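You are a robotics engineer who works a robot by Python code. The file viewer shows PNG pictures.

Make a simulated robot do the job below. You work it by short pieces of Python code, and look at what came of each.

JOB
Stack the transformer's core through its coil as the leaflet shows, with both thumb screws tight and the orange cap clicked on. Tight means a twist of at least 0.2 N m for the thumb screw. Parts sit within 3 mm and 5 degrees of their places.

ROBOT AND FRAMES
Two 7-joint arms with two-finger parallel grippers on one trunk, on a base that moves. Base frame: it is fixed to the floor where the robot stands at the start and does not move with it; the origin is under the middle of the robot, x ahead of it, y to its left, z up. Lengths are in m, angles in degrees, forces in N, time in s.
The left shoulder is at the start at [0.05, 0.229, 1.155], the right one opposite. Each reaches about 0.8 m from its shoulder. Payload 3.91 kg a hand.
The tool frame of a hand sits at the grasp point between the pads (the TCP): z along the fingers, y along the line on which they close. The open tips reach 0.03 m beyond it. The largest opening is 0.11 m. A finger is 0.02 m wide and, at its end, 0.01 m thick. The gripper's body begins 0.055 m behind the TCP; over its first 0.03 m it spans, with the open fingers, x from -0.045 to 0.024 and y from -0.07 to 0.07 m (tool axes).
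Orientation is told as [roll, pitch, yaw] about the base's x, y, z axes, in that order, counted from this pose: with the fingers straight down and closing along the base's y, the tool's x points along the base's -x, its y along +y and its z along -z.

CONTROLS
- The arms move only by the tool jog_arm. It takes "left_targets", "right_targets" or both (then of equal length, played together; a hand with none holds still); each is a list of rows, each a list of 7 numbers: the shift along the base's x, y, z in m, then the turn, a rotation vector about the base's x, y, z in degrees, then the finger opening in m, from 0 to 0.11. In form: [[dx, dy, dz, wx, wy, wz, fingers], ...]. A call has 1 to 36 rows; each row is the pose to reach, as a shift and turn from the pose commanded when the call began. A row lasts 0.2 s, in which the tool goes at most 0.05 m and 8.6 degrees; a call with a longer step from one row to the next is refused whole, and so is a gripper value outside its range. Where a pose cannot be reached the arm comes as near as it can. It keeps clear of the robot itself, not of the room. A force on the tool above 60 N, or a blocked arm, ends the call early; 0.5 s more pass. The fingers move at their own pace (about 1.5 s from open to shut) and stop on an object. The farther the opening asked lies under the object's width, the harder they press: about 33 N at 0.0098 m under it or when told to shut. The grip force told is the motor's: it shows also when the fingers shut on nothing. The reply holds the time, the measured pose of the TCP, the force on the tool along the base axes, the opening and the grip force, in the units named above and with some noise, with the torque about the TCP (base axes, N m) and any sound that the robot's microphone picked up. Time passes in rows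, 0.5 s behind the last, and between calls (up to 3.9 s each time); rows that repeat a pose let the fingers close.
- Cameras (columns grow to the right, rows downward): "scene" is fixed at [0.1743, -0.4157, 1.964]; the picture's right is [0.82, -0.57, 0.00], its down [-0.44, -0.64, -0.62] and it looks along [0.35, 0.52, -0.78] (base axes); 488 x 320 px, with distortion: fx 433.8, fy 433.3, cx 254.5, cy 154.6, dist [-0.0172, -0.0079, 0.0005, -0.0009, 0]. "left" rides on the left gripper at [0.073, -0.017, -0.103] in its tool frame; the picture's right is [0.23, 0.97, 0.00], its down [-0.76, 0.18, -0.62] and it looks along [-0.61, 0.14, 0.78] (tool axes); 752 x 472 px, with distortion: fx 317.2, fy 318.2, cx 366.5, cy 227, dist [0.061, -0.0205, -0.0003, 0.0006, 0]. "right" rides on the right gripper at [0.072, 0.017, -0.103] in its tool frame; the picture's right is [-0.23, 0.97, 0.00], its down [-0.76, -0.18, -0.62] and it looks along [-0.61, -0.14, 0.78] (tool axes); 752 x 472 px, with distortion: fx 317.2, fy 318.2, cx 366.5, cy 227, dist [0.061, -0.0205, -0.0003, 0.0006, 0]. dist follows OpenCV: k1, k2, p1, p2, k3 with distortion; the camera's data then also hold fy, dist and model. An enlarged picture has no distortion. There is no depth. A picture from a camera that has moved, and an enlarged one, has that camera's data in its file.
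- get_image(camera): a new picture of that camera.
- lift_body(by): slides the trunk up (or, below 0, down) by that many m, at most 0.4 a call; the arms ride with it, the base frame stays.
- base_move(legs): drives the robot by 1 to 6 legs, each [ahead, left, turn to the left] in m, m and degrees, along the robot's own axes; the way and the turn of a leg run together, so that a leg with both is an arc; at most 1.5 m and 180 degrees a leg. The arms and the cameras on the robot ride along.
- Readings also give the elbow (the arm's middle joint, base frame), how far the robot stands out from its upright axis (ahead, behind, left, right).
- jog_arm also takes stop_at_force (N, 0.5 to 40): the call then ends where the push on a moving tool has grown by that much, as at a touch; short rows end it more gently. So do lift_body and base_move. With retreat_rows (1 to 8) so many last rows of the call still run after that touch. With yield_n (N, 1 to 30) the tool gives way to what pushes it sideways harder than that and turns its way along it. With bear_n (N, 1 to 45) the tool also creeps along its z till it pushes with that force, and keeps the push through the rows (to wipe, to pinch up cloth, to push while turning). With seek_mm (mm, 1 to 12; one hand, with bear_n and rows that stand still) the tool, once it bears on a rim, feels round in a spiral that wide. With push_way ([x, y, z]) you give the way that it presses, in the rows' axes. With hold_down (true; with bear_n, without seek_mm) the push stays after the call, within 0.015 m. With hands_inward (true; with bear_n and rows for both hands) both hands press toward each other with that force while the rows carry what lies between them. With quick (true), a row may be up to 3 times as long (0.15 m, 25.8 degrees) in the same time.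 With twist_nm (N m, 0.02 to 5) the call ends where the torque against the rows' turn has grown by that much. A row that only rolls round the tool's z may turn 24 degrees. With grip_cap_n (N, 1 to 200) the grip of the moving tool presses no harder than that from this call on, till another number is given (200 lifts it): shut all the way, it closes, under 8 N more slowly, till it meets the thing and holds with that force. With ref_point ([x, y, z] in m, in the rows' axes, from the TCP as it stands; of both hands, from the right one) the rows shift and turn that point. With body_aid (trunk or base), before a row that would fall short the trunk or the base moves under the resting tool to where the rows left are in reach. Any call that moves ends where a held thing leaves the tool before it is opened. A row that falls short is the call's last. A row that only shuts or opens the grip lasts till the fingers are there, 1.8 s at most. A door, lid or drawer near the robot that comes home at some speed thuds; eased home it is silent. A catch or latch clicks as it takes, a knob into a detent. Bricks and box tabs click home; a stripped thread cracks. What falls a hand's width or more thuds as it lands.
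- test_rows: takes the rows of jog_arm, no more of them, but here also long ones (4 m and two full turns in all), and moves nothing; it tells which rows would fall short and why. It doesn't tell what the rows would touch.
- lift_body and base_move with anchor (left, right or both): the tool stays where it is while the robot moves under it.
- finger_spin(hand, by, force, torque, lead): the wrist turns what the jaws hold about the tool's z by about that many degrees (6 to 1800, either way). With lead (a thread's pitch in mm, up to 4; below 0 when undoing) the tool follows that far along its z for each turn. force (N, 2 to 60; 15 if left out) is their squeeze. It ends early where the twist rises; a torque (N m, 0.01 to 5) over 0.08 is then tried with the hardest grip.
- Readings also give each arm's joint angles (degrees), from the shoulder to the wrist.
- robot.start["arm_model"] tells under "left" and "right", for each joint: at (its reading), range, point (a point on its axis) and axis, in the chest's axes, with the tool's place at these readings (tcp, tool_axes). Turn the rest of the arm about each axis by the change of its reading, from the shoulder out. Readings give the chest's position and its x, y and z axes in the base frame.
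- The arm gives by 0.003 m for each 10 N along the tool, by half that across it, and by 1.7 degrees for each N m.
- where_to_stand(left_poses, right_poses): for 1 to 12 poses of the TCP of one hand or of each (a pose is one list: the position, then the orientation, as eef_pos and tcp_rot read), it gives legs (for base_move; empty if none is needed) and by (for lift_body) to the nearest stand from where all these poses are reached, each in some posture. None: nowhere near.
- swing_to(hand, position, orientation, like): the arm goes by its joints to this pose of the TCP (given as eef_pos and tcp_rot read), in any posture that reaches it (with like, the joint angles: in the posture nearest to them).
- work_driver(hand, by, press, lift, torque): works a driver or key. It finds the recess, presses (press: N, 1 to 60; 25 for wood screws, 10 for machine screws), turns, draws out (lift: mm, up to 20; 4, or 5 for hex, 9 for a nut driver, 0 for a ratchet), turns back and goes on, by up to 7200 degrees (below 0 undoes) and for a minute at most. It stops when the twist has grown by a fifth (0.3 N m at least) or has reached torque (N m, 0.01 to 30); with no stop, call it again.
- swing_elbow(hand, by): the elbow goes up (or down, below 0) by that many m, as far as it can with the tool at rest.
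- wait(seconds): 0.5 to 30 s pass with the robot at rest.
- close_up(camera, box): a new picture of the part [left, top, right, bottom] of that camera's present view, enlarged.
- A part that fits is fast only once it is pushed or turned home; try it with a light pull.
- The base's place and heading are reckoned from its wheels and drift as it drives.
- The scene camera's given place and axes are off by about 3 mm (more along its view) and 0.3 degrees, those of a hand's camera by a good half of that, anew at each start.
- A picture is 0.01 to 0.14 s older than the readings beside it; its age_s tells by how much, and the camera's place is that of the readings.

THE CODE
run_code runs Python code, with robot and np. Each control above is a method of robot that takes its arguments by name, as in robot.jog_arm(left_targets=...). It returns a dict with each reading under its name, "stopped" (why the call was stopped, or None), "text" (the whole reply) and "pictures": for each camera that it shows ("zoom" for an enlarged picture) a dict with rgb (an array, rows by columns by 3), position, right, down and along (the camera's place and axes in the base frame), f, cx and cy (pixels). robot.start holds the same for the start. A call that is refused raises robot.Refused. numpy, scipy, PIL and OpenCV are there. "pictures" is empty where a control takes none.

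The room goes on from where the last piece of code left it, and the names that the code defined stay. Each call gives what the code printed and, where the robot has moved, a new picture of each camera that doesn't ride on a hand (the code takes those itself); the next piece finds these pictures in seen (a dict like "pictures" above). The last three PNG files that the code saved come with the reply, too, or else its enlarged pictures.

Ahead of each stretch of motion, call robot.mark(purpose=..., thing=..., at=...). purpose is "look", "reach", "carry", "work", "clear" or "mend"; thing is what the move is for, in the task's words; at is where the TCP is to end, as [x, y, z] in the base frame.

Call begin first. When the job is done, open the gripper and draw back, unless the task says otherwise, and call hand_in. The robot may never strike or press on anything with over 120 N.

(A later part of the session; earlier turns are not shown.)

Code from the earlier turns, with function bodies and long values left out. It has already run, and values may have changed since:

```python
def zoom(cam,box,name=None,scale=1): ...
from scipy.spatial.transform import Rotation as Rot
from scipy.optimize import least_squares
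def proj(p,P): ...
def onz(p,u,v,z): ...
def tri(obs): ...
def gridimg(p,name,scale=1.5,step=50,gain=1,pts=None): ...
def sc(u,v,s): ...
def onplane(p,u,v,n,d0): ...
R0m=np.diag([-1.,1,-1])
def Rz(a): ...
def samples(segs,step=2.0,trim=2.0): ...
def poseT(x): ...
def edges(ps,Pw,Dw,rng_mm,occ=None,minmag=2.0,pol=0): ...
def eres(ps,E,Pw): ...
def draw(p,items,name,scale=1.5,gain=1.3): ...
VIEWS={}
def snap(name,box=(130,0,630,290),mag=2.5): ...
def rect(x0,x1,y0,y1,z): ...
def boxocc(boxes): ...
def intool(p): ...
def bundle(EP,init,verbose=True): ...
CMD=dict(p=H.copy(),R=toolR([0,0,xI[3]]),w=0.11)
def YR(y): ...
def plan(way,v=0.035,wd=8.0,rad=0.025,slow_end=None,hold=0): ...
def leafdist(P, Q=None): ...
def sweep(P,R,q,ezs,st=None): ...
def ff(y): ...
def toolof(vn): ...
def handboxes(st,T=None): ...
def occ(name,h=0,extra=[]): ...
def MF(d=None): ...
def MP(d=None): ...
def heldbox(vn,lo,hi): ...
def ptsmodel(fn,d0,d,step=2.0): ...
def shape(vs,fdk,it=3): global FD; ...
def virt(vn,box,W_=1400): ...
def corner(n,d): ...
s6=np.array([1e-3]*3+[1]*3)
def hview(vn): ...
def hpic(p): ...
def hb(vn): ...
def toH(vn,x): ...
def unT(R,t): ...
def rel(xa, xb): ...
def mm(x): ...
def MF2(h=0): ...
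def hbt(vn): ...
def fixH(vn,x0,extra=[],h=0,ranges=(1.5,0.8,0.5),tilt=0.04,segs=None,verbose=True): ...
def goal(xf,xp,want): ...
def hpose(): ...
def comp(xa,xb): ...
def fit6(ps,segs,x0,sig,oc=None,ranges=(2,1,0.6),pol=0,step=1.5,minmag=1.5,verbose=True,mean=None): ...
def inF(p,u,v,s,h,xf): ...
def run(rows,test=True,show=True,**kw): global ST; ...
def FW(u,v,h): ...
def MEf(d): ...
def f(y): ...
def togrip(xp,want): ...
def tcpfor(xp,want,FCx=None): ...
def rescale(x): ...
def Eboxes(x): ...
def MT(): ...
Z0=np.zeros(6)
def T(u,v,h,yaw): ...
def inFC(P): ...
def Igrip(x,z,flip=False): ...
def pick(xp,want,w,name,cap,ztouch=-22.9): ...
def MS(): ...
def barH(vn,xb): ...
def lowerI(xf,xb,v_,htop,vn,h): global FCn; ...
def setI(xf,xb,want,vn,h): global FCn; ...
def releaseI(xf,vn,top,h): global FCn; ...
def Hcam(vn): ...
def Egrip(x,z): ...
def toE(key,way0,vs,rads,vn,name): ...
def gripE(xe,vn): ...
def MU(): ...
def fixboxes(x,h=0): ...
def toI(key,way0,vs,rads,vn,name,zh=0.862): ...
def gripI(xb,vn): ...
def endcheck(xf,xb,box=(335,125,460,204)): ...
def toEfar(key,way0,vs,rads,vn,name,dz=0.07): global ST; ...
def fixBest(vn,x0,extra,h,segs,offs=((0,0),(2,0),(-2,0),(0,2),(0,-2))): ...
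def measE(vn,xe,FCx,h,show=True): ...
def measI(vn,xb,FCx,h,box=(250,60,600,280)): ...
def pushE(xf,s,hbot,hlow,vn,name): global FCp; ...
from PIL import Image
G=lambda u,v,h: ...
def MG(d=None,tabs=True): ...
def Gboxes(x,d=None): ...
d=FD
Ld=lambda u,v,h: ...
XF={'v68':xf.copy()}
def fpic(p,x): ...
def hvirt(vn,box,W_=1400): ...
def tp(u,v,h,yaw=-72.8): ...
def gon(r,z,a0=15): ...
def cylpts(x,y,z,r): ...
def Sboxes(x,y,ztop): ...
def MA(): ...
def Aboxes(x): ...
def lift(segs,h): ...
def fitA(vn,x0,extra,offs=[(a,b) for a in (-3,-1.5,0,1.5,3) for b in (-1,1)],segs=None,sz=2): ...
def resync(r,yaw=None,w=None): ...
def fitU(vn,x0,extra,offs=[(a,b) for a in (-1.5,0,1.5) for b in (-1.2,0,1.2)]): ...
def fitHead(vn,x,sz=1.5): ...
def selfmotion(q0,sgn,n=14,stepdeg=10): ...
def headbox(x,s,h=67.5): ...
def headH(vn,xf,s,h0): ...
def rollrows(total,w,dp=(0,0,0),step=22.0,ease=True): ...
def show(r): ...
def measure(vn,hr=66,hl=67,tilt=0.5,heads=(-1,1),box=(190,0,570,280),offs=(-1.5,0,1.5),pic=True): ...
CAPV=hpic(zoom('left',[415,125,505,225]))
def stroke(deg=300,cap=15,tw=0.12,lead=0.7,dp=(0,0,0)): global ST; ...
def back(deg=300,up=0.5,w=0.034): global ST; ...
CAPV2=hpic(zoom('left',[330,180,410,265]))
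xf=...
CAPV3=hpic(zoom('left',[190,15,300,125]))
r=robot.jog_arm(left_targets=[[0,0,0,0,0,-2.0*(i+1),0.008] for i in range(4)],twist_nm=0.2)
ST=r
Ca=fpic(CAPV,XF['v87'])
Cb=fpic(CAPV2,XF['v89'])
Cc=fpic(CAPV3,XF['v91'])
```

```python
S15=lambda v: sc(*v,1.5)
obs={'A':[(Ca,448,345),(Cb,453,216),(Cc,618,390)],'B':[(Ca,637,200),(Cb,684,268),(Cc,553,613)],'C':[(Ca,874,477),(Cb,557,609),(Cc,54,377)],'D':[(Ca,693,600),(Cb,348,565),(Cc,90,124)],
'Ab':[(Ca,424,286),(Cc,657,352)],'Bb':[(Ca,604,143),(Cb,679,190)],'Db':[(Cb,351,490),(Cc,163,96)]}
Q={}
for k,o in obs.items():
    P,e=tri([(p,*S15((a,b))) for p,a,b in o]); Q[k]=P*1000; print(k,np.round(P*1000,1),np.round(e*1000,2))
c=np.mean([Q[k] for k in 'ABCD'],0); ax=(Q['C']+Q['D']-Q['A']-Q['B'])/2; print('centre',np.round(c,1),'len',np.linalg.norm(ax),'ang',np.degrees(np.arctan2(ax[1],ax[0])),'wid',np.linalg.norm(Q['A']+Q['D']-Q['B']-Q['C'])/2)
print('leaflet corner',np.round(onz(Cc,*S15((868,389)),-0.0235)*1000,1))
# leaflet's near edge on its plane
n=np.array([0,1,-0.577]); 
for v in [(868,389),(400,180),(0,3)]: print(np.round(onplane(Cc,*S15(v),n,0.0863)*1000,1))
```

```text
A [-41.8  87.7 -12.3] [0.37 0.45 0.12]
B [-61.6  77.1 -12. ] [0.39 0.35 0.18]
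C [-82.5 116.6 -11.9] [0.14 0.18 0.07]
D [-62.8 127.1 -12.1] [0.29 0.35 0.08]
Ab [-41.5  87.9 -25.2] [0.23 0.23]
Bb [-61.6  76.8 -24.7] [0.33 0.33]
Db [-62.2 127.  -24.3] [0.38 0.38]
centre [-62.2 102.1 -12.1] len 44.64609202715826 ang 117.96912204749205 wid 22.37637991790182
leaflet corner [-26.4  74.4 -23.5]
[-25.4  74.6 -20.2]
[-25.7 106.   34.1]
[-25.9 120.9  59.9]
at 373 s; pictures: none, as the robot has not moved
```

```python
CAPx=np.array([-0.0622,0.1021,-0.0121,118.0,0,0]); LEAN=9.0
def RL(yaw,lean): return Rz(yaw)@Rot.from_euler('y',-lean,degrees=True).as_matrix()@R0m.T
print(np.round(RL(0,9)@np.array([0,0,1]),3), np.allclose(RL(20,0),YR(20)))
resync(ST,-157.5,0.008)
FCp=comp(hpose(),unT(*(lambda R,t:(R.T,-R.T@t))(*poseT(np.array([0,0.0323,0.0884,-174.6,0,0]))))); print(mm(FCp))
cw=comp(FCp,CAPx); yC=cw[3]-90; RC=RL(yC,LEAN); pC=cw[:3]+[0,0,-0.00425]-0.02735*RC[:,2]; print('grasp',inFC(pC),yC)
def clear_leaf(p,R):
    Rf_,tf_=poseT(FCp); hh=np.linspace(-23,245,120); uu=np.linspace(-25.7,100,40)
    L=np.array([[u,86.3+0.577*h,h] for u in uu for h in hh])/1000@Rf_.T+tf_
    T=(L-p)@R*1000; out=[]
    for lo,hi in [((-46,-71,-90),(25,71,-55)),((-55,-60,-230),(55,60,-85)),((25,-45,-135),(100,12,-75)),((-11,-48,-55),(11,48,31))]:
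        dd=np.maximum(np.maximum(np.array(lo)-T,T-np.array(hi)),0); out.append(np.linalg.norm(dd,axis=1).min())
    return np.round(out,1)
print(clear_leaf(pC,RC), 'upright',clear_leaf(cw[:3]+[0,0,0.0231],YR(yC)))
pa=CMD['p'].copy(); Ra=CMD['R']; CMD['w']=0.036
pH=pC+[0,0,0.022]
way=[(pa+[0,0,0.017],-157.5+14,0.036),(pa+Ld(-28,22,17),-157.5+100,0.045),(pC*[1,1,0]+[0,0,pa[2]+0.012]+Ld(-4,-12,0),RL(yC-32,5),0.058),(pH+[0,0,0.02],RC,0.06),(pH,RC,0.06)]
rows=plan(way,v=[0.009,0.02,0.02,0.015,0.008],wd=8.3,rad=[0.004,0.015,0.015,0.005]); print(len(rows))
print(np.min([clear_leaf(pa+np.array(q[:3]),Rot.from_rotvec(q[3:6],degrees=True).as_matrix()@Ra) for q in rows],0))
print(robot.test_rows(left_targets=rows+[[*(pC-pa),*rows[-1][3:]]])['text'])
print([ (np.round(inFC(pa+np.array(q[:3]))).tolist(),np.round(q[3:6]).tolist()) for q in rows])
```

```text
[ 0.156  0.    -0.988] True
[416.8  302.83 815.5   17.1    0.     0.  ]
grasp [-66.   99.6  12.6] 45.10000000000005
[11.4 15.5 84.4  8.2] upright [ 0.   0.  70.6  8.2]
29
[10.6 21.2 31.2  8.3]
every row is in reach
[([-0.0, 32.0, 95.0], [0.0, 0.0, 4.0]), ([-0.0, 32.0, 103.0], [0.0, 0.0, 11.0]), ([-2.0, 33.0, 107.0], [0.0, 0.0, 19.0]), ([-4.0, 35.0, 107.0], [0.0, 0.0, 27.0]), ([-7.0, 37.0, 107.0], [0.0, 0.0, 35.0]), ([-10.0, 39.0, 107.0], [0.0, 0.0, 43.0]), ([-12.0, 41.0, 107.0], [0.0, 0.0, 51.0]), ([-15.0, 43.0, 107.0], [0.0, 0.0, 59.0]), ([-17.0, 45.0, 107.0], [0.0, 0.0, 67.0]), ([-20.0, 47.0, 107.0], [0.0, 0.0, 75.0]), ([-23.0, 49.0, 107.0], [0.0, 0.0, 83.0]), ([-25.0, 51.0, 107.0], [0.0, 0.0, 91.0]), ([-28.0, 54.0, 107.0], [0.0, 0.0, 99.0]), ([-32.0, 57.0, 107.0], [-1.0, -0.0, 107.0]), ([-37.0, 61.0, 106.0], [-1.0, -0.0, 115.0]), ([-42.0, 65.0, 106.0], [-2.0, -1.0, 123.0]), ([-47.0, 69.0, 105.0], [-3.0, -1.0, 131.0]), ([-51.0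, 72.0, 104.0], [-4.0, -1.0, 139.0]), ([-56.0, 76.0, 104.0], [-4.0, -1.0, 147.0]), ([-61.0, 80.0, 103.0], [-5.0, -2.0, 155.0]), ([-64.0, 84.0, 102.0], [-6.0, -2.0, 163.0]), ([-67.0, 87.0, 98.0], [-7.0, -2.0, 171.0]), ([-69.0, 91.0, 89.0], [-9.0, -4.0, 179.0]), ([-68.0, 94.0, 77.0], [9.0, 5.0, -172.0]), ([-67.0, 97.0, 66.0], [10.0, 6.0, -164.0]), ([-66.0, 99.0, 54.0], [10.0, 7.0, -157.0]), ([-66.0, 100.0, 46.0], [10.0, 7.0, -157.0]), ([-66.0, 100.0, 38.0], [10.0, 7.0, -157.0]), ([-66.0, 100.0, 35.0], [10.0, 7.0, -157.0])]
at 373 s; pictures: scene
```

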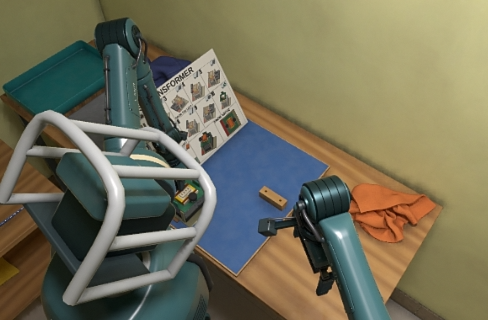

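```python
def unwrap(rows):
    out=[]; prev=np.zeros(3)
    for q in rows:
        v=np.array(q[3:6]); n=np.linalg.norm(v)
        if n>1e-6:
            v2=v*(n-360)/n
            if np.linalg.norm(v2-prev)<np.linalg.norm(v-prev): v=v2
        prev=v; out.append([*q[:3],*map(float,v),q[6]])
    return out
robot.mark(purpose='clear',thing='let go of the left thumb screw',at=list(pa+[0,0,0.017]))
r=run([[0,0,0,0,0,0,0.035]]); 
way=[(pa+[0,0,0.017],-157.5+12,0.035),(pa+Ld(-28,22,17),-157.5+100,0.044),(pC*[1,1,0]+[0,0,pa[2]+0.012]+Ld(-4,-12,0),RL(yC-32,5),0.054),(pH+[0,0,0.02],RC,0.054),(pH,RC,0.054)]
rows=unwrap(plan(way,v=[0.009,0.02,0.02,0.015,0.008],wd=8.3,rad=[0.004,0.015,0.015,0.005]))
robot.mark(purpose='reach',thing='orange cap',at=list(pC))
r=run(rows); assert r
snap('v92',(190,20,570,280))
CD=dict(a=22.25,b=11.15,h=12.0)
def MC(): return rect(-CD['a'],CD['a'],-CD['b'],CD['b'],-0.3)
xc0=rel(hpose(),cw); print(mm(xc0))
xc=fit6(hview('v92'),MC(),xc0,[4,4,1,2,0.1,0.1],oc=lambda x:boxocc(hbt('v92')),ranges=(3,1.5,0.8,0.5),step=1); print(mm(xc), 'moved by',mm(rel(xc0,xc)))
Za=hpic(zoom('left',[260,60,480,230])); draw(Za,[(MC(),xc,(0,255,255))],'a.png',1.6,gain=1.4)
Image.fromarray(VIEWS['v92']['full']['rgb']).save('b.png')
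```

```text
t 374.0 stop None pos [0.4075, 0.3337, 0.9039] loc [  6.5  29.8 903.9] rot [0.1, 0.2, -157.7] F [0.4, -0.7, -0.4] T [-0.01, 0.0, 0.0] w 0.0349 g 0.0
   q [-12.6, 122.0, -61.8, 132.0, 48.3, -15.3, -82.1] elbow [  -6.   98. 1386.] chest [0.1326, -0.0536, 1.241]
   rows 1 meas-cmd [0.2 0.  0. ]
t 380.1 stop None pos [0.3247, 0.3797, 0.8464] loc [-58.7  98.5 846.4] rot [0.1, -8.7, 45.2] F [0.3, 0.0, -0.7] T [0.02, 0.0, -0.02] w 0.0543 g 0.0
   q [73.1, 129.7, -139.4, 128.7, 34.0, -36.3, 89.9] elbow [-205.  210. 1280.] chest [0.1328, -0.0538, 1.2413]
   rows 29 meas-cmd [ 0.4  0.6 -1.8]
[ -2.78   0.01 -44.88  90.     9.    -0.  ]
  fit n 120 med 0.37 inl 0.49
[ -0.71  -0.3  -43.91  90.26   8.99  -0.  ] moved by [-0.3  -1.89  1.28  0.25 -0.01  0.04]
at 380 s; pictures: scene, a.png, b.png
```

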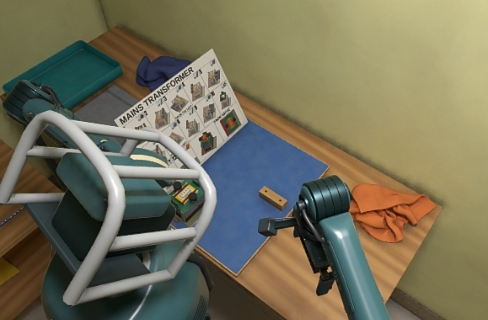

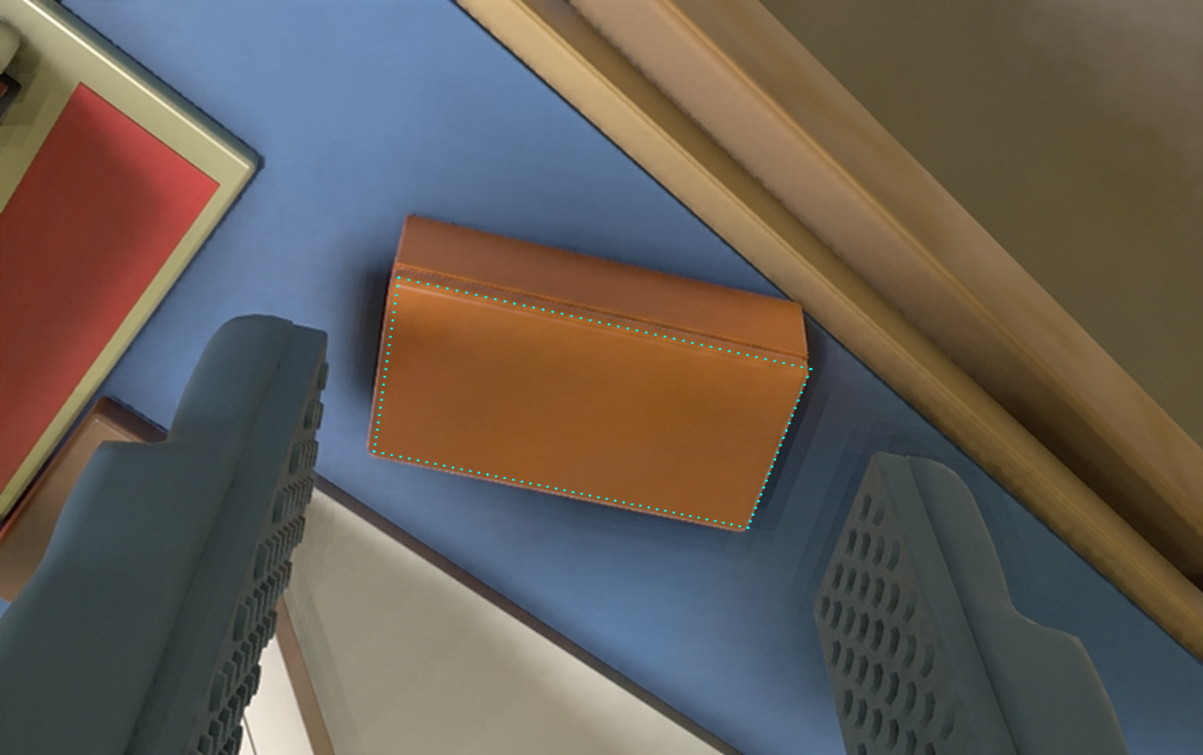

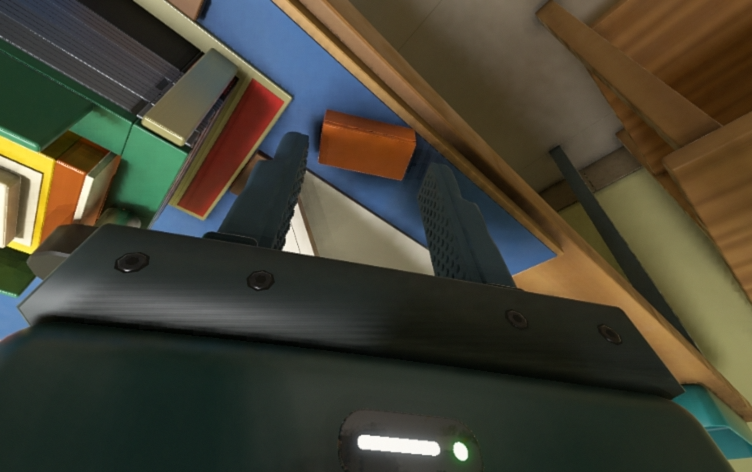

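```python
def capfit(Z,pts,x0,s=1.6,dims=None):
    def f(y):
        x=x0.copy(); x[:3]+=y[:3]/1000; R,t=poseT(x); R=R@Rz(y[3]); a,b,h=dims or (22.4,y[4],y[5])
        return np.concatenate([(proj(Z,t+R@(np.array([sx*a,sy*b,-h*sz-(0.25 if sz==0 else 0)])/1000))[0]-sc(*uv,s)) for (sx,sy,sz),uv in pts]+[(y[4:]-[11.2,12.2])*0.3])
    o=least_squares(f,[0,0,0,0,11.2,12.2]); y=o.x; x=x0.copy(); x[:3]+=y[:3]/1000; R,t=poseT(x)
    print('  res',np.round(np.abs(o.fun[:-2]).max(),2),'dims',np.round(y[4:],2)); return unT(R@Rz(y[3]),t)
# cap's x = hand's y; cap's y = -hand's x
xc=capfit(Za,[((-1,-1,0),(367,454)),((1,-1,0),(746,532)),((-1,1,0),(395,277)),((1,1,0),(809,368)),((-1,1,1),(409,213)),((1,1,1),(803,304))],xc0); print(mm(xc),mm(rel(xc0,xc)))
Mb_=rect(-d['bu'],d['bu'],-d['bv'],d['bv'],d['bh'])+MP()
x0=rel(hpose(),FCp); xf=fit6(hview('v92'),Mb_,x0,[3,3,3,1,0.2,0.2],oc=lambda x:boxocc(hbt('v92')+fixboxes(x,35.2)),ranges=(2.5,1.5,0.8,0.5)); print('cap in fixture',mm(rel(xf,xc)),'tcp',mm(rel(xf,Z0)))
```

```text
res 0.95 dims [11.43 13.44]
[ -0.68  -0.62 -43.36  90.17   9.    -0.03] [-0.63 -1.83  1.82  0.17 -0.    0.  ]
  fit n 70 med 0.02 inl 1.00
cap in fixture [-63.46 102.63  -7.98 118.13  -0.06  -0.01] tcp [-69.18 100.29  34.95  27.95   0.01  -9.06]
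at 380 s; pictures: none, as the robot has not moved
```

```python
o=Za['position']; xc[:3]=o+(xc[:3]-o)*1.0095; CD.update(a=22.6,b=11.5,h=13.5)
cw=comp(hpose(),xc); yC=cw[3]-90; RC=RL(yC,LEAN); pC=cw[:3]+[0,0,-0.0044]-0.0272*RC[:,2]; print(np.round((pC-CMD['p'])*1000,1),yC)
p1=pC.copy(); p1[2]=CMD['p'][2]-0.008
r=run(plan([(p1,RC,0.054),(pC,RC,0.054)],v=[0.005,0.004],rad=0.002),stop_at_force=4); assert r
snap('v93',(190,20,570,280))
xc0=rel(hpose(),cw); print(mm(xc0))
Za=hpic(zoom('left',[260,80,480,250])); draw(Za,[(MC()+rect(-CD['a'],CD['a'],-CD['b'],CD['b'],-CD['h']),xc0,(0,255,255))],'a.png',1.6,gain=1.4)
```

```text
[  2.3   1.6 -21.7] 45.272776440574944
t 381.9 stop None pos [0.3276, 0.3818, 0.8255] loc [-55.3  99.6 825.5] rot [0.1, -8.7, 45.2] F [0.0, 0.2, -0.4] T [0.02, 0.01, 0.01] w 0.0543 g 0.1
   q [78.0, 127.2, -144.7, 125.0, 31.7, -35.9, 91.8] elbow [-195.  208. 1259.] chest [0.1327, -0.0538, 1.2413]
   rows 7 meas-cmd [ 1.   1.1 -0.9]
[  0.69   0.   -22.85  90.     9.    -0.  ]
at 382 s; pictures: scene, a.png
```

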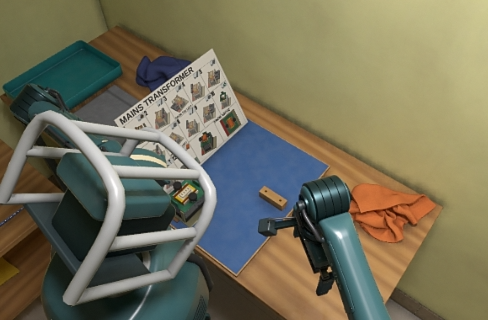

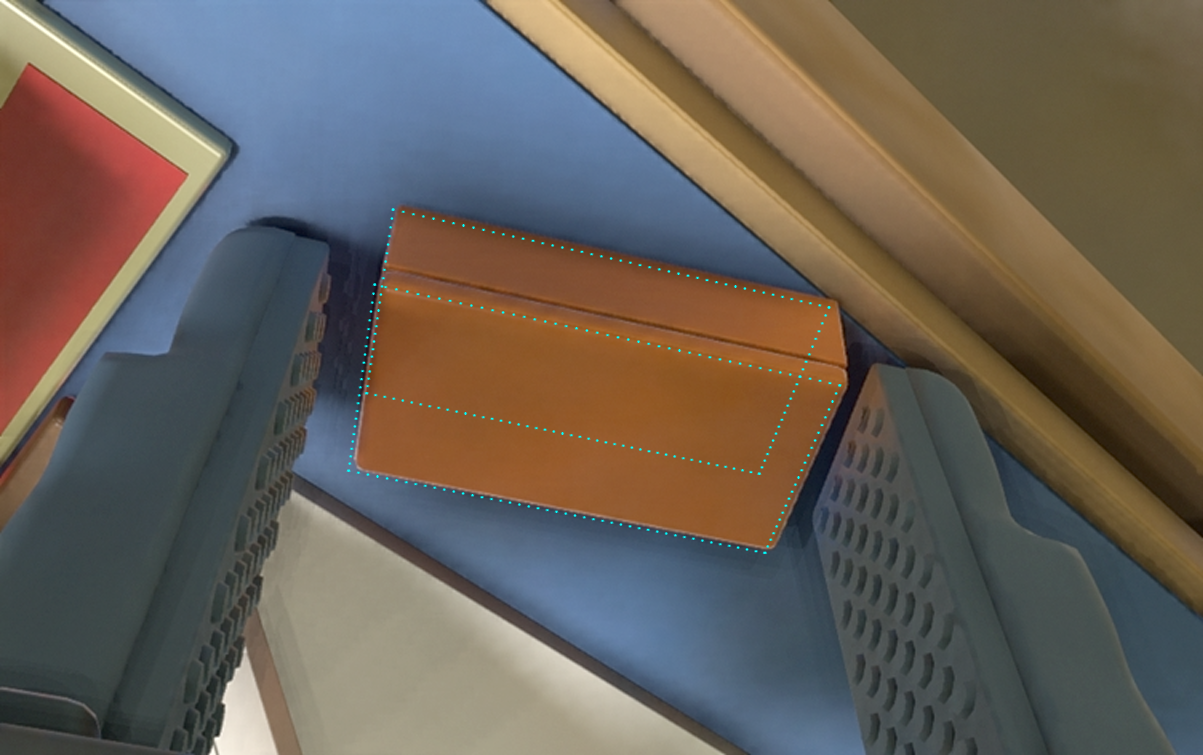

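```python
robot.mark(purpose='reach',thing='grip the orange cap',at=list(CMD['p']))
r=run([[0,0,0,0,0,0,0.03]],grip_cap_n=28)
xc=xc0.copy()
def handfor(xp,want,FCx):
    """hand pose (p,R) for the held part xp to stand at want (mm,deg), level, in the fixture"""
    Rw,tw=poseT(comp(FCx,np.array([want[0]/1000,want[1]/1000,want[2]/1000,want[3],0,0]))); Rp,tp_=poseT(xp)
    Rh=Rw@Rp.T; return tw-Rh@tp_,Rh@R0m.T
pP,RP=handfor(xc,(0,0,61+13.5,180),FCp); print(inFC(pP),mm(unT(RP@R0m,pP)))
pa=CMD['p'].copy(); Ra=CMD['R']
way=[(pa+Ld(-1,-1,22),Ra,0.03),(pa+Ld(0,-14,98),RL(yC+18,LEAN),0.03),(pP+Ld(-3,4,15),RP,0.03),(pP,RP,0.03)]
rows=plan(way,v=[0.011,0.022,0.022,0.007],wd=8,rad=[0.008,0.014,0.007]); print(len(rows))
print(np.min([clear_leaf(pa+np.array(q[:3]),Rot.from_rotvec(q[3:6],degrees=True).as_matrix()@Ra) for q in rows],0))
print([np.round(inFC(pa+np.array(q[:3]))).tolist() for q in rows])
print(robot.test_rows(left_targets=rows+[[*(pP-pa-[0,0,0.014]),*rows[-1][3:]]])['text'])
```

```text
t 382.8 stop None pos [0.3276, 0.3819, 0.8254] loc [-55.3  99.7 825.4] rot [0.1, -8.7, 45.2] F [0.8, 0.0, -1.4] T [-0.01, -0.03, -0.01] w 0.0444 g 25.5
   q [78.0, 127.2, -144.7, 125.0, 31.7, -35.9, 91.8] elbow [-195.  208. 1259.] chest [0.1327, -0.0539, 1.2413]
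   rows 1 meas-cmd [ 1.   1.2 -1. ]
[-0.2 -4.9 98.9] [418.05 298.76 912.46 107.1   -0.    -9.  ]
15
[10.5 14.6 83.5  7.2]
[[-64.0, 100.0, 18.0], [-64.0, 100.0, 28.0], [-64.0, 98.0, 42.0], [-64.0, 95.0, 62.0], [-64.0, 91.0, 82.0], [-63.0, 87.0, 102.0], [-56.0, 76.0, 111.0], [-46.0, 62.0, 112.0], [-36.0, 47.0, 112.0], [-26.0, 32.0, 113.0], [-16.0, 17.0, 113.0], [-6.0, 2.0, 113.0], [-2.0, -2.0, 108.0], [-1.0, -4.0, 102.0], [-0.0, -5.0, 99.0]]
every row is in reach
at 383 s; pictures: scene
```

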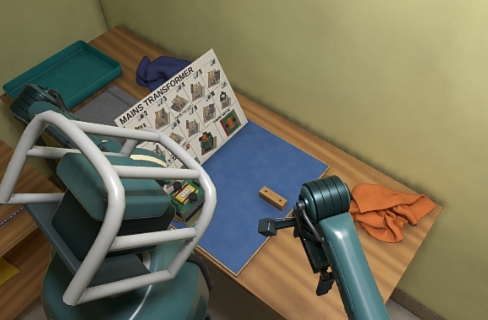

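```python
robot.mark(purpose='carry',thing='orange cap onto the terminal block',at=list(pP-[0,0,0.0125]))
r=run(rows); assert r
snap('v94',(150,0,610,290))
x0=rel(hpose(),FCp)
def capbox(x): return [(poseT(x),(-CD['a']-.3,-CD['b']-.3,-CD['h']-.3),(CD['a']+.3,CD['b']+.3,0.3))]
def fitF(vn,x0,extra,tilt=0.3,offs=(-2,0,2),sz=2):
    segs=MU()+lift(rect(-48,48,-40,40,0),35.4); P,D=samples(segs,1.5); res=[]
    for dx in offs:
      for dy in offs:
        xs_=x0.copy(); xs_[:2]+=np.array([dx,dy])/1000
        oc=lambda x:boxocc(hbt(vn)+fixboxes(x,35.2)+Gboxes(comp(x,np.array([0,0,0.0354,0,0,0])))+headbox(x,1,64)+headbox(x,-1,64)+extra)
        x=fit6(hview(vn),segs,xs_,[5,5,sz,2,tilt,tilt],oc=oc,ranges=(1.5,0.8,0.5),verbose=False)
        R,t=poseT(x); E=edges(hview(vn),P@R.T+t,D@R.T,0.5,oc(x),minmag=1.5); res.append(((np.abs(eres(hview(vn),E,P@R.T+t))<0.15).sum() if len(E) else 0,x))
    res.sort(key=lambda a:-a[0]); print('  ',[(int(n),mm(rel(x,Z0)).tolist()) for n,x in res[:3]]); return res[0][1],segs
xf,segs=fitF('v94',x0,capbox(xc)); print('cap in fixture (old in-hand pose)',mm(rel(xf,xc)))
Za=hpic(zoom('left',[230,40,510,250])); draw(Za,[(segs,xf,(0,255,255)),(MC()+rect(-CD['a'],CD['a'],-CD['b'],CD['b'],-CD['h']),xc,(255,0,255))],'a.png',1.9,gain=1.4)
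Zc=hpic(zoom('left',[295,105,445,215])); gridimg(Zc,'b.png',1.9,gain=1.4)
```

```text
t 386.2 stop None pos [0.4186, 0.2987, 0.9114] loc [  6.6  -6.9 911.4] rot [0.0, -8.6, 106.9] F [1.3, -0.4, 0.0] T [0.0, 0.0, 0.0] w 0.0443 g 25.7
   q [78.9, 111.7, -119.9, 137.2, 57.3, -68.7, 158.7] elbow [-109.  195. 1254.] chest [0.1317, -0.054, 1.2454]
   rows 15 meas-cmd [ 0.6 -0.1 -1.1]
   [(91, [-0.54, -3.97, 96.38, 89.97, 0.13, -9.0]), (91, [-0.48, -5.42, 96.44, 89.55, 0.03, -9.0]), (91, [-0.48, -5.42, 96.44, 89.55, 0.03, -9.0])]
cap in fixture (old in-hand pose) [ -0.59   0.28  73.92 179.99   0.    -0.12]
at 386 s; pictures: scene, a.png, b.png
```

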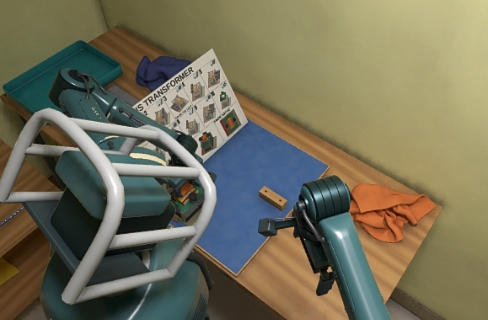

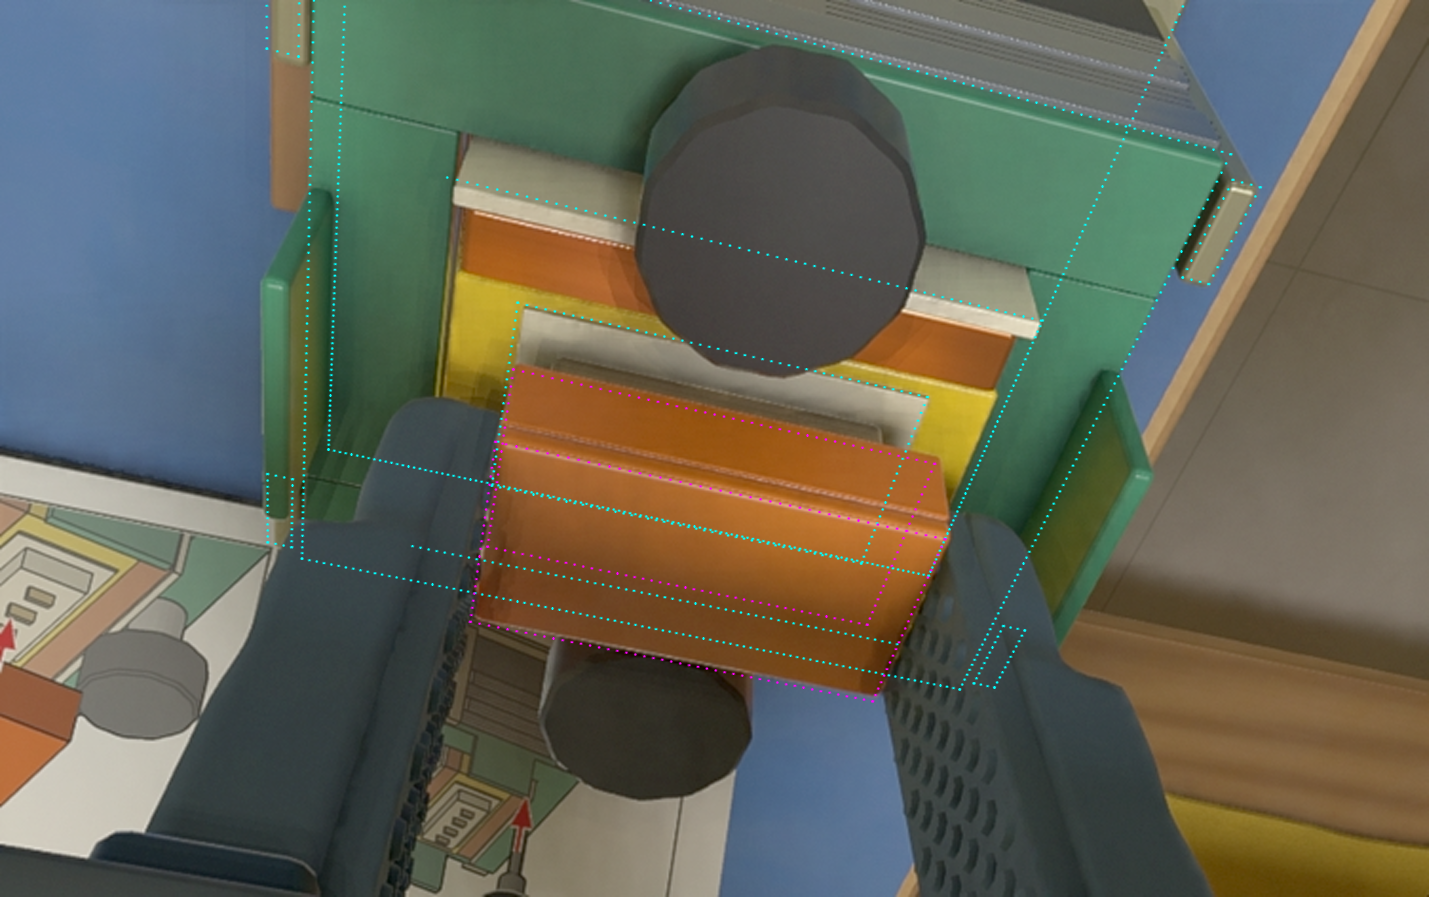

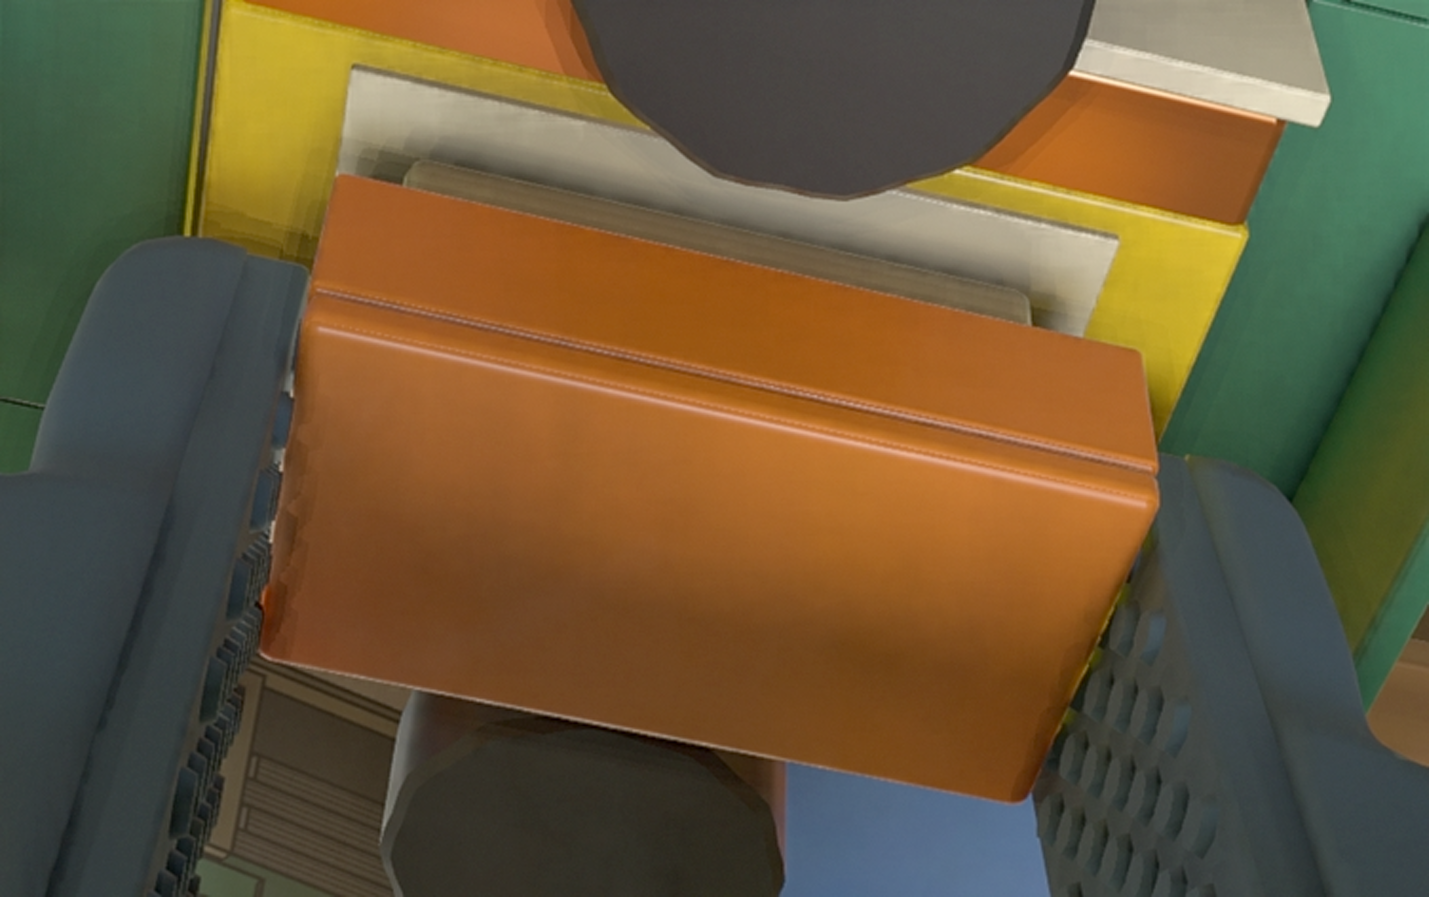

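```python
def pnp(obs,x0,sig):
    def f(y):
        x=x0+y*s6; R,t=poseT(x)
        return np.concatenate([(proj(p,t+R@np.array(P)/1000)[0]-sc(*uv,s))*(150/p['f'])/0.15 for p,s,P,uv in obs]+[y/np.array(sig)])
    o=least_squares(f,np.zeros(6)); print('  pnp res mm',np.round(np.abs(o.fun[:-6]).max()*0.15,2)); return x0+o.x*s6
obs=[(Zc,1.9,(23.1,-12,48.5),(352,65)),(Zc,1.9,(-23.1,-12,48.5),(1119,237)),(Za,1.9,(31.6,-23.5,48.3),(454,185)),(Za,1.9,(-31.6,-23.5,48.3),(1040,321)),
(Za,1.9,(-49.3,-37.8,36),(1231,184)),(Za,1.9,(-52.5,-37.8,36),(1256,188)),(Za,1.9,(-52.5,-26.5,36),(1207,285)),(Za,1.9,(52.5,-26.5,36),(273,57)),(Za,1.9,(49.3,-26.5,36),(305,64))]
xp_=pnp(obs,x0,[10,10,10,3,0.4,0.4]); print('tcp',mm(rel(xp_,Z0)))
xf,segs=fitF('v94',xp_,capbox(xc),offs=(0,),sz=1)
def capfit(Z,pts,x0,s,a=22.5,tilt=1.0):
    def f(y):
        x=x0.copy(); x[:3]+=y[:3]/1000; R,t=poseT(x); R=R@Rz(y[3])@Rot.from_euler('xy',y[6:8],degrees=True).as_matrix(); b,h=y[4],y[5]
        return np.concatenate([(proj(Z,t+R@(np.array([sx*a,sy*b,-h*sz-(0.3 if sz==0 else 0)])/1000))[0]-sc(*uv,s))*(150/Z['f'])/0.1 for (sx,sy,sz),uv in pts]+[(y[4:6]-[11.5,13.5])/0.5,y[6:8]/tilt])
    o=least_squares(f,[0,0,0,0,11.5,13.5,0,0]); y=o.x; x=x0.copy(); x[:3]+=y[:3]/1000; R,t=poseT(x)
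    print('  res mm',np.round(np.abs(o.fun[:-4]).max()*0.1,2),'dims',np.round(y[4:6],2),'tilt',np.round(y[6:],2)); return unT(R@Rz(y[3])@Rot.from_euler('xy',y[6:8],degrees=True).as_matrix(),t)
cp=[((-1,-1,0),(258,657)),((1,-1,0),(1026,806)),((-1,1,0),(308,320)),((1,1,0),(1162,500)),((-1,1,1),(336,173)),((1,1,1),(1143,351))]
xc1=capfit(Zc,cp,xc,1.9); print('cap in hand',mm(xc1),'in fixture',mm(rel(xf,xc1)),mm(rel(xp_,xc1)))
MB=rect(-18.8,18.8,-7.9,7.9,49)
draw(Za,[(segs+MB,xf,(0,255,255)),(MC()+rect(-CD['a'],CD['a'],-CD['b'],CD['b'],-CD['h']),xc1,(255,0,255))],'a.png',1.9,gain=1.4)
```

```text
pnp res mm 0.23
tcp [ 0.25 -4.9  97.53 89.75  0.32 -9.01]
   [(82, [-0.04, -5.63, 96.96, 89.57, 0.18, -9.05])]
  res mm 0.14 dims [11.37 13.78] tilt [0.68 0.43]
cap in hand [ -0.42   0.4  -21.64  90.11   9.68   0.42] in fixture [ -0.48  -2.64  75.52 179.64   0.63   0.26] [ -0.25  -1.92  76.1  179.84   0.67   0.11]
at 386 s; pictures: a.png
```

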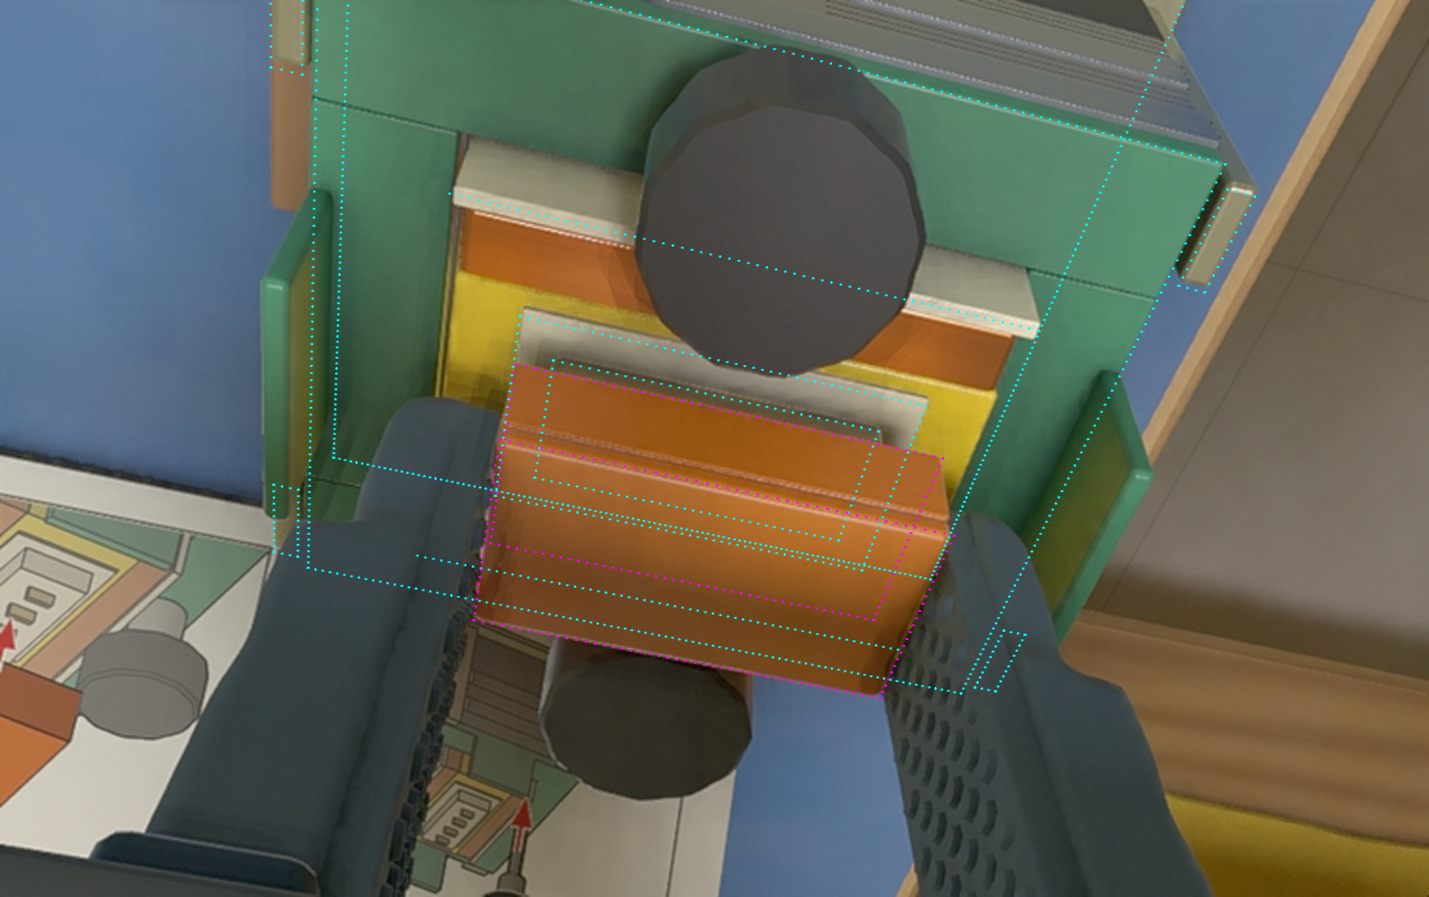

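```python
CD.update(a=22.5,b=11.37,h=13.78); xc=xc1.copy(); xf=xp_.copy(); FCp=comp(hpose(),xf); FCp[4:]=0
FCp=np.r_[CMD['p']-Rz(FCp[3])@rel(xf,Z0)[:3],FCp[3],0,0]
pa=CMD['p'].copy(); Ra=CMD['R']
r=run(plan([(pa+Ld(0.25,1.95,-2.5),Rz(0.15)@Ra,0.03),(pa+Ld(0.25,1.95,-6),Rz(0.15)@Ra,0.03)],v=0.002,rad=0.0005),stop_at_force=3); assert r
Za=hpic(zoom('left',[230,40,510,250])); Zc=hpic(zoom('left',[295,105,445,215]))
xf0=xf.copy(); T_=rel(xf,Z0); T_[:3]+=np.array([0.25,1.95,-6])/1000; T_[3]+=0.15; xf=rel(T_,Z0)
draw(Za,[(segs+MB,xf,(0,255,255))],'a.png',1.9,gain=1.4); gridimg(Zc,'b.png',1.9,gain=1.4)
S=zoom('scene',[170,175,205,205]); gridimg(S,'c.png',1.6,gain=1.3)
```

```text
t 387.5 stop None pos [0.4187, 0.2998, 0.9061] loc [  7.   -5.9 906.1] rot [0.0, -8.6, 106.8] F [0.3, 0.5, -1.0] T [0.0, 0.02, 0.01] w 0.0443 g 25.7
   q [78.5, 111.0, -120.8, 136.5, 56.5, -67.5, 159.1] elbow [-102.  195. 1251.] chest [0.1316, -0.054, 1.2454]
   rows 5 meas-cmd [ 1.  -0.9 -0.4]
at 387 s; pictures: scene, a.png, b.png, c.png
```

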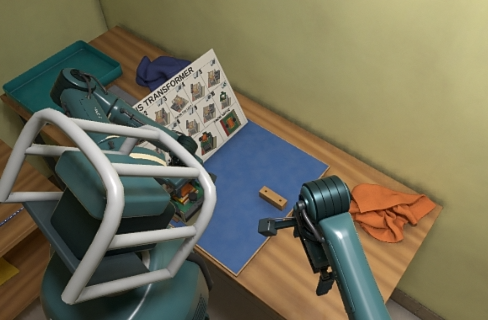

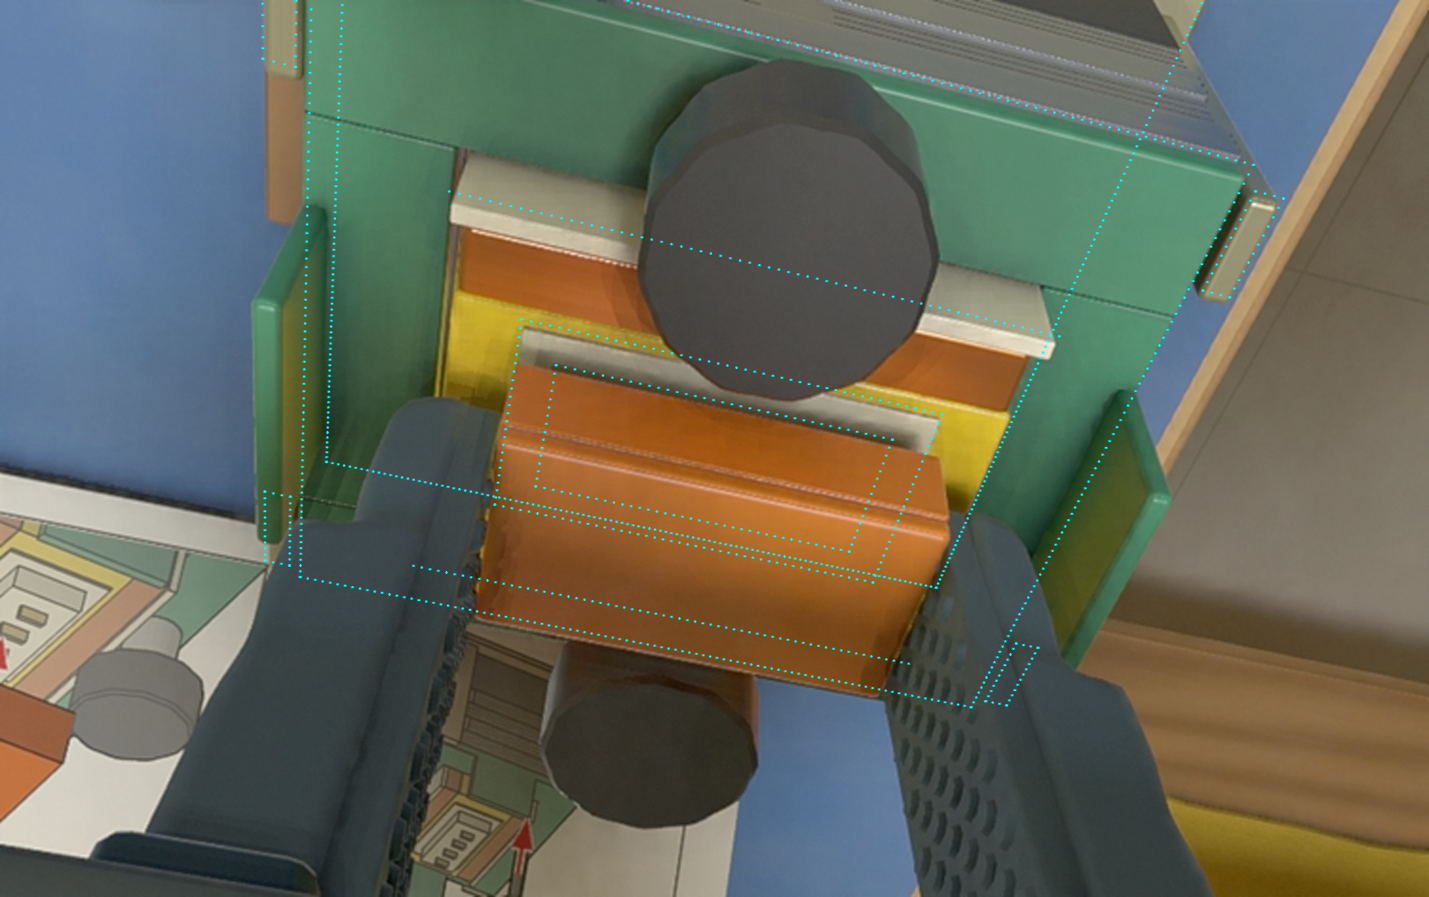

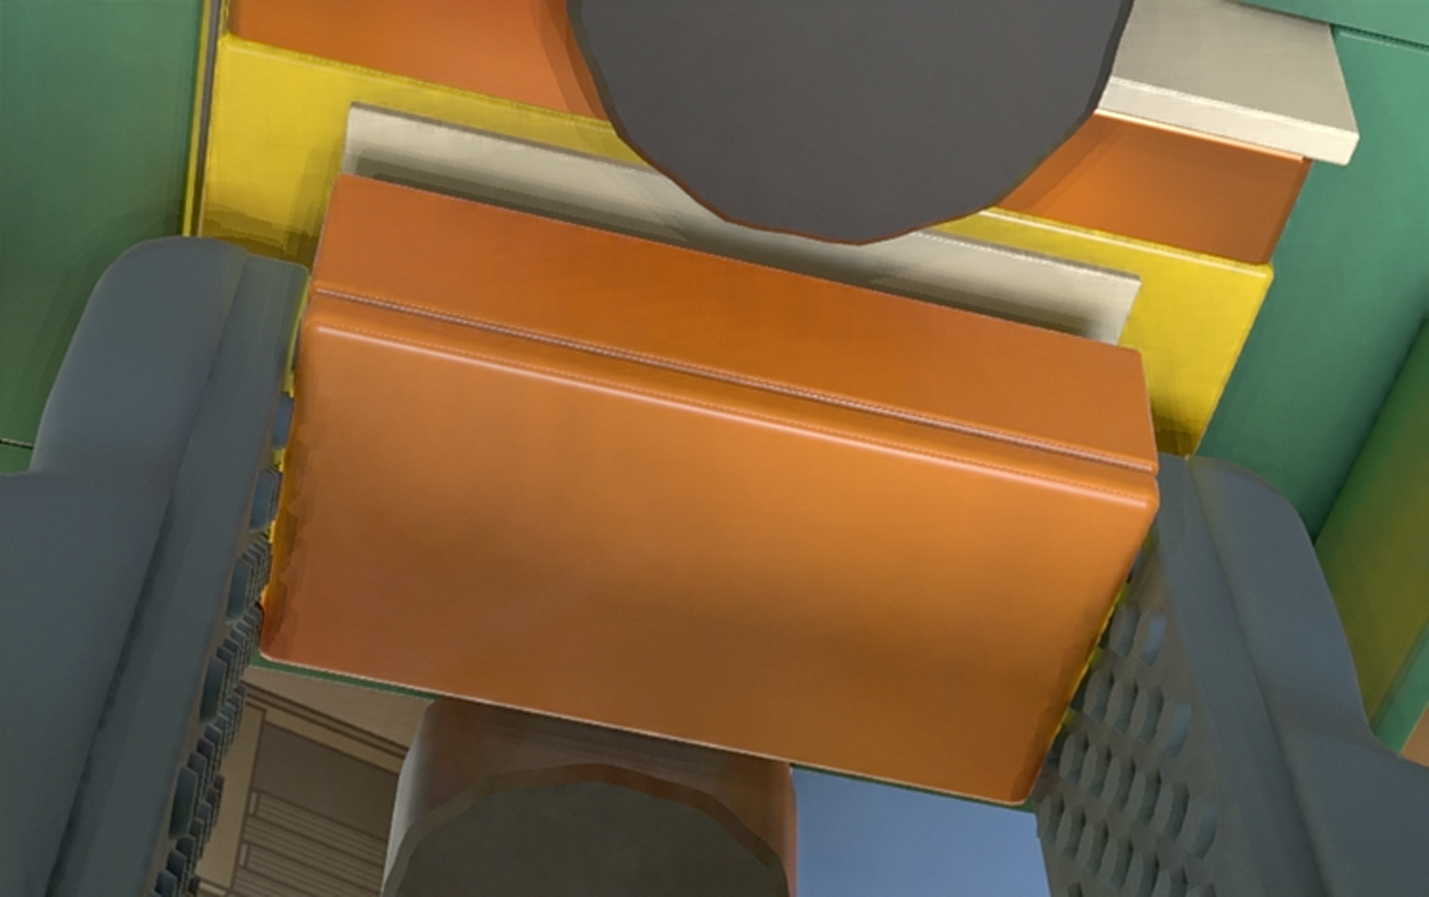

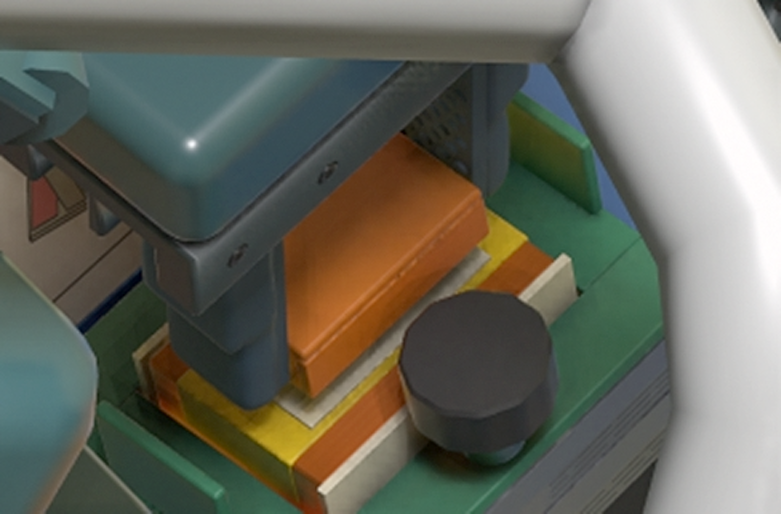

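```python
obs=[(Zc,1.9,(23.1,-12,48.5),(351,103)),(Zc,1.9,(-23.1,-12,48.5),(1141,277)),(Za,1.9,(31.6,-23.5,48.3),(452,202)),(Za,1.9,(-31.6,-23.5,48.3),(1055,343)),
(Za,1.9,(-49.3,-37.8,36),(1251,199)),(Za,1.9,(-52.5,-37.8,36),(1277,203)),(Za,1.9,(-52.5,-26.5,36),(1226,303)),(Za,1.9,(52.5,-26.5,36),(265,71)),(Za,1.9,(49.3,-26.5,36),(299,78))]
xf=pnp(obs,xf,[10,10,10,3,0.3,0.3]); print('tcp',mm(rel(xf,Z0)))
cb=comp(rel(xf,xc),np.array([0,0,-CD['h']/1000,0,0,0])); print('cap top',mm(rel(xf,xc)),'bottom',mm(cb))
# scene cross-check
Rw,tw=poseT(FCp); Sp=lambda P:(proj(S,tw+Rw@np.array(P)/1000)[0]+.5)*1.6-.5
w1,w2=Sp((-23.1,-12,48.5)),Sp((23.1,-12,48.5)); off=(np.array([310,428])-w1+np.array([491,255])-w2)/2; print(off,np.array([310,428])-w1-off)
Rb,tb=poseT(cb); ray_=tb-rel(xf,np.r_[Zc['position'],0,0,0])[:3]; ray_/=-ray_[2]; print('ray',ray_)
for k in (-1.5,-0.75,0,0.75,1.5):
    c1=(tb+ray_*k/1000+Rb@np.array([22.5,11.37,0])/1000)*1000; c2=(tb+ray_*k/1000+Rb@np.array([-22.5,11.37,0])/1000)*1000
    print(k,np.round(c1,1),np.round(Sp(c1)+off,1),np.round(Sp(c2)+off,1))
S2=zoom('scene',[180,185,196,203]); gridimg(S2,'a.png',2,gain=1.2)
```

```text
pnp res mm 0.18
tcp [ 0.87 -4.09 92.06 89.71  0.4  -9.01]
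cap top [  0.34  -1.11  70.62 179.81   0.67   0.04] bottom [  0.35  -1.27  56.84 179.81   0.67   0.04]
[-18.292   -5.2437] [0.3    0.1946]
ray [-0.1347  0.6944 -1.    ]
-1.5 [-22.  -13.6  58.5] [313.6 397.3] [492.1 229. ]
-0.75 [-22.1 -13.1  57.7] [311.6 398.5] [490.  230.2]
0 [-22.2 -12.6  57. ] [309.5 399.7] [488.  231.5]
0.75 [-22.3 -12.   56.2] [307.5 400.8] [485.9 232.7]
1.5 [-22.4 -11.5  55.5] [305.5 402. ] [483.8 233.9]
at 387 s; pictures: a.png
```

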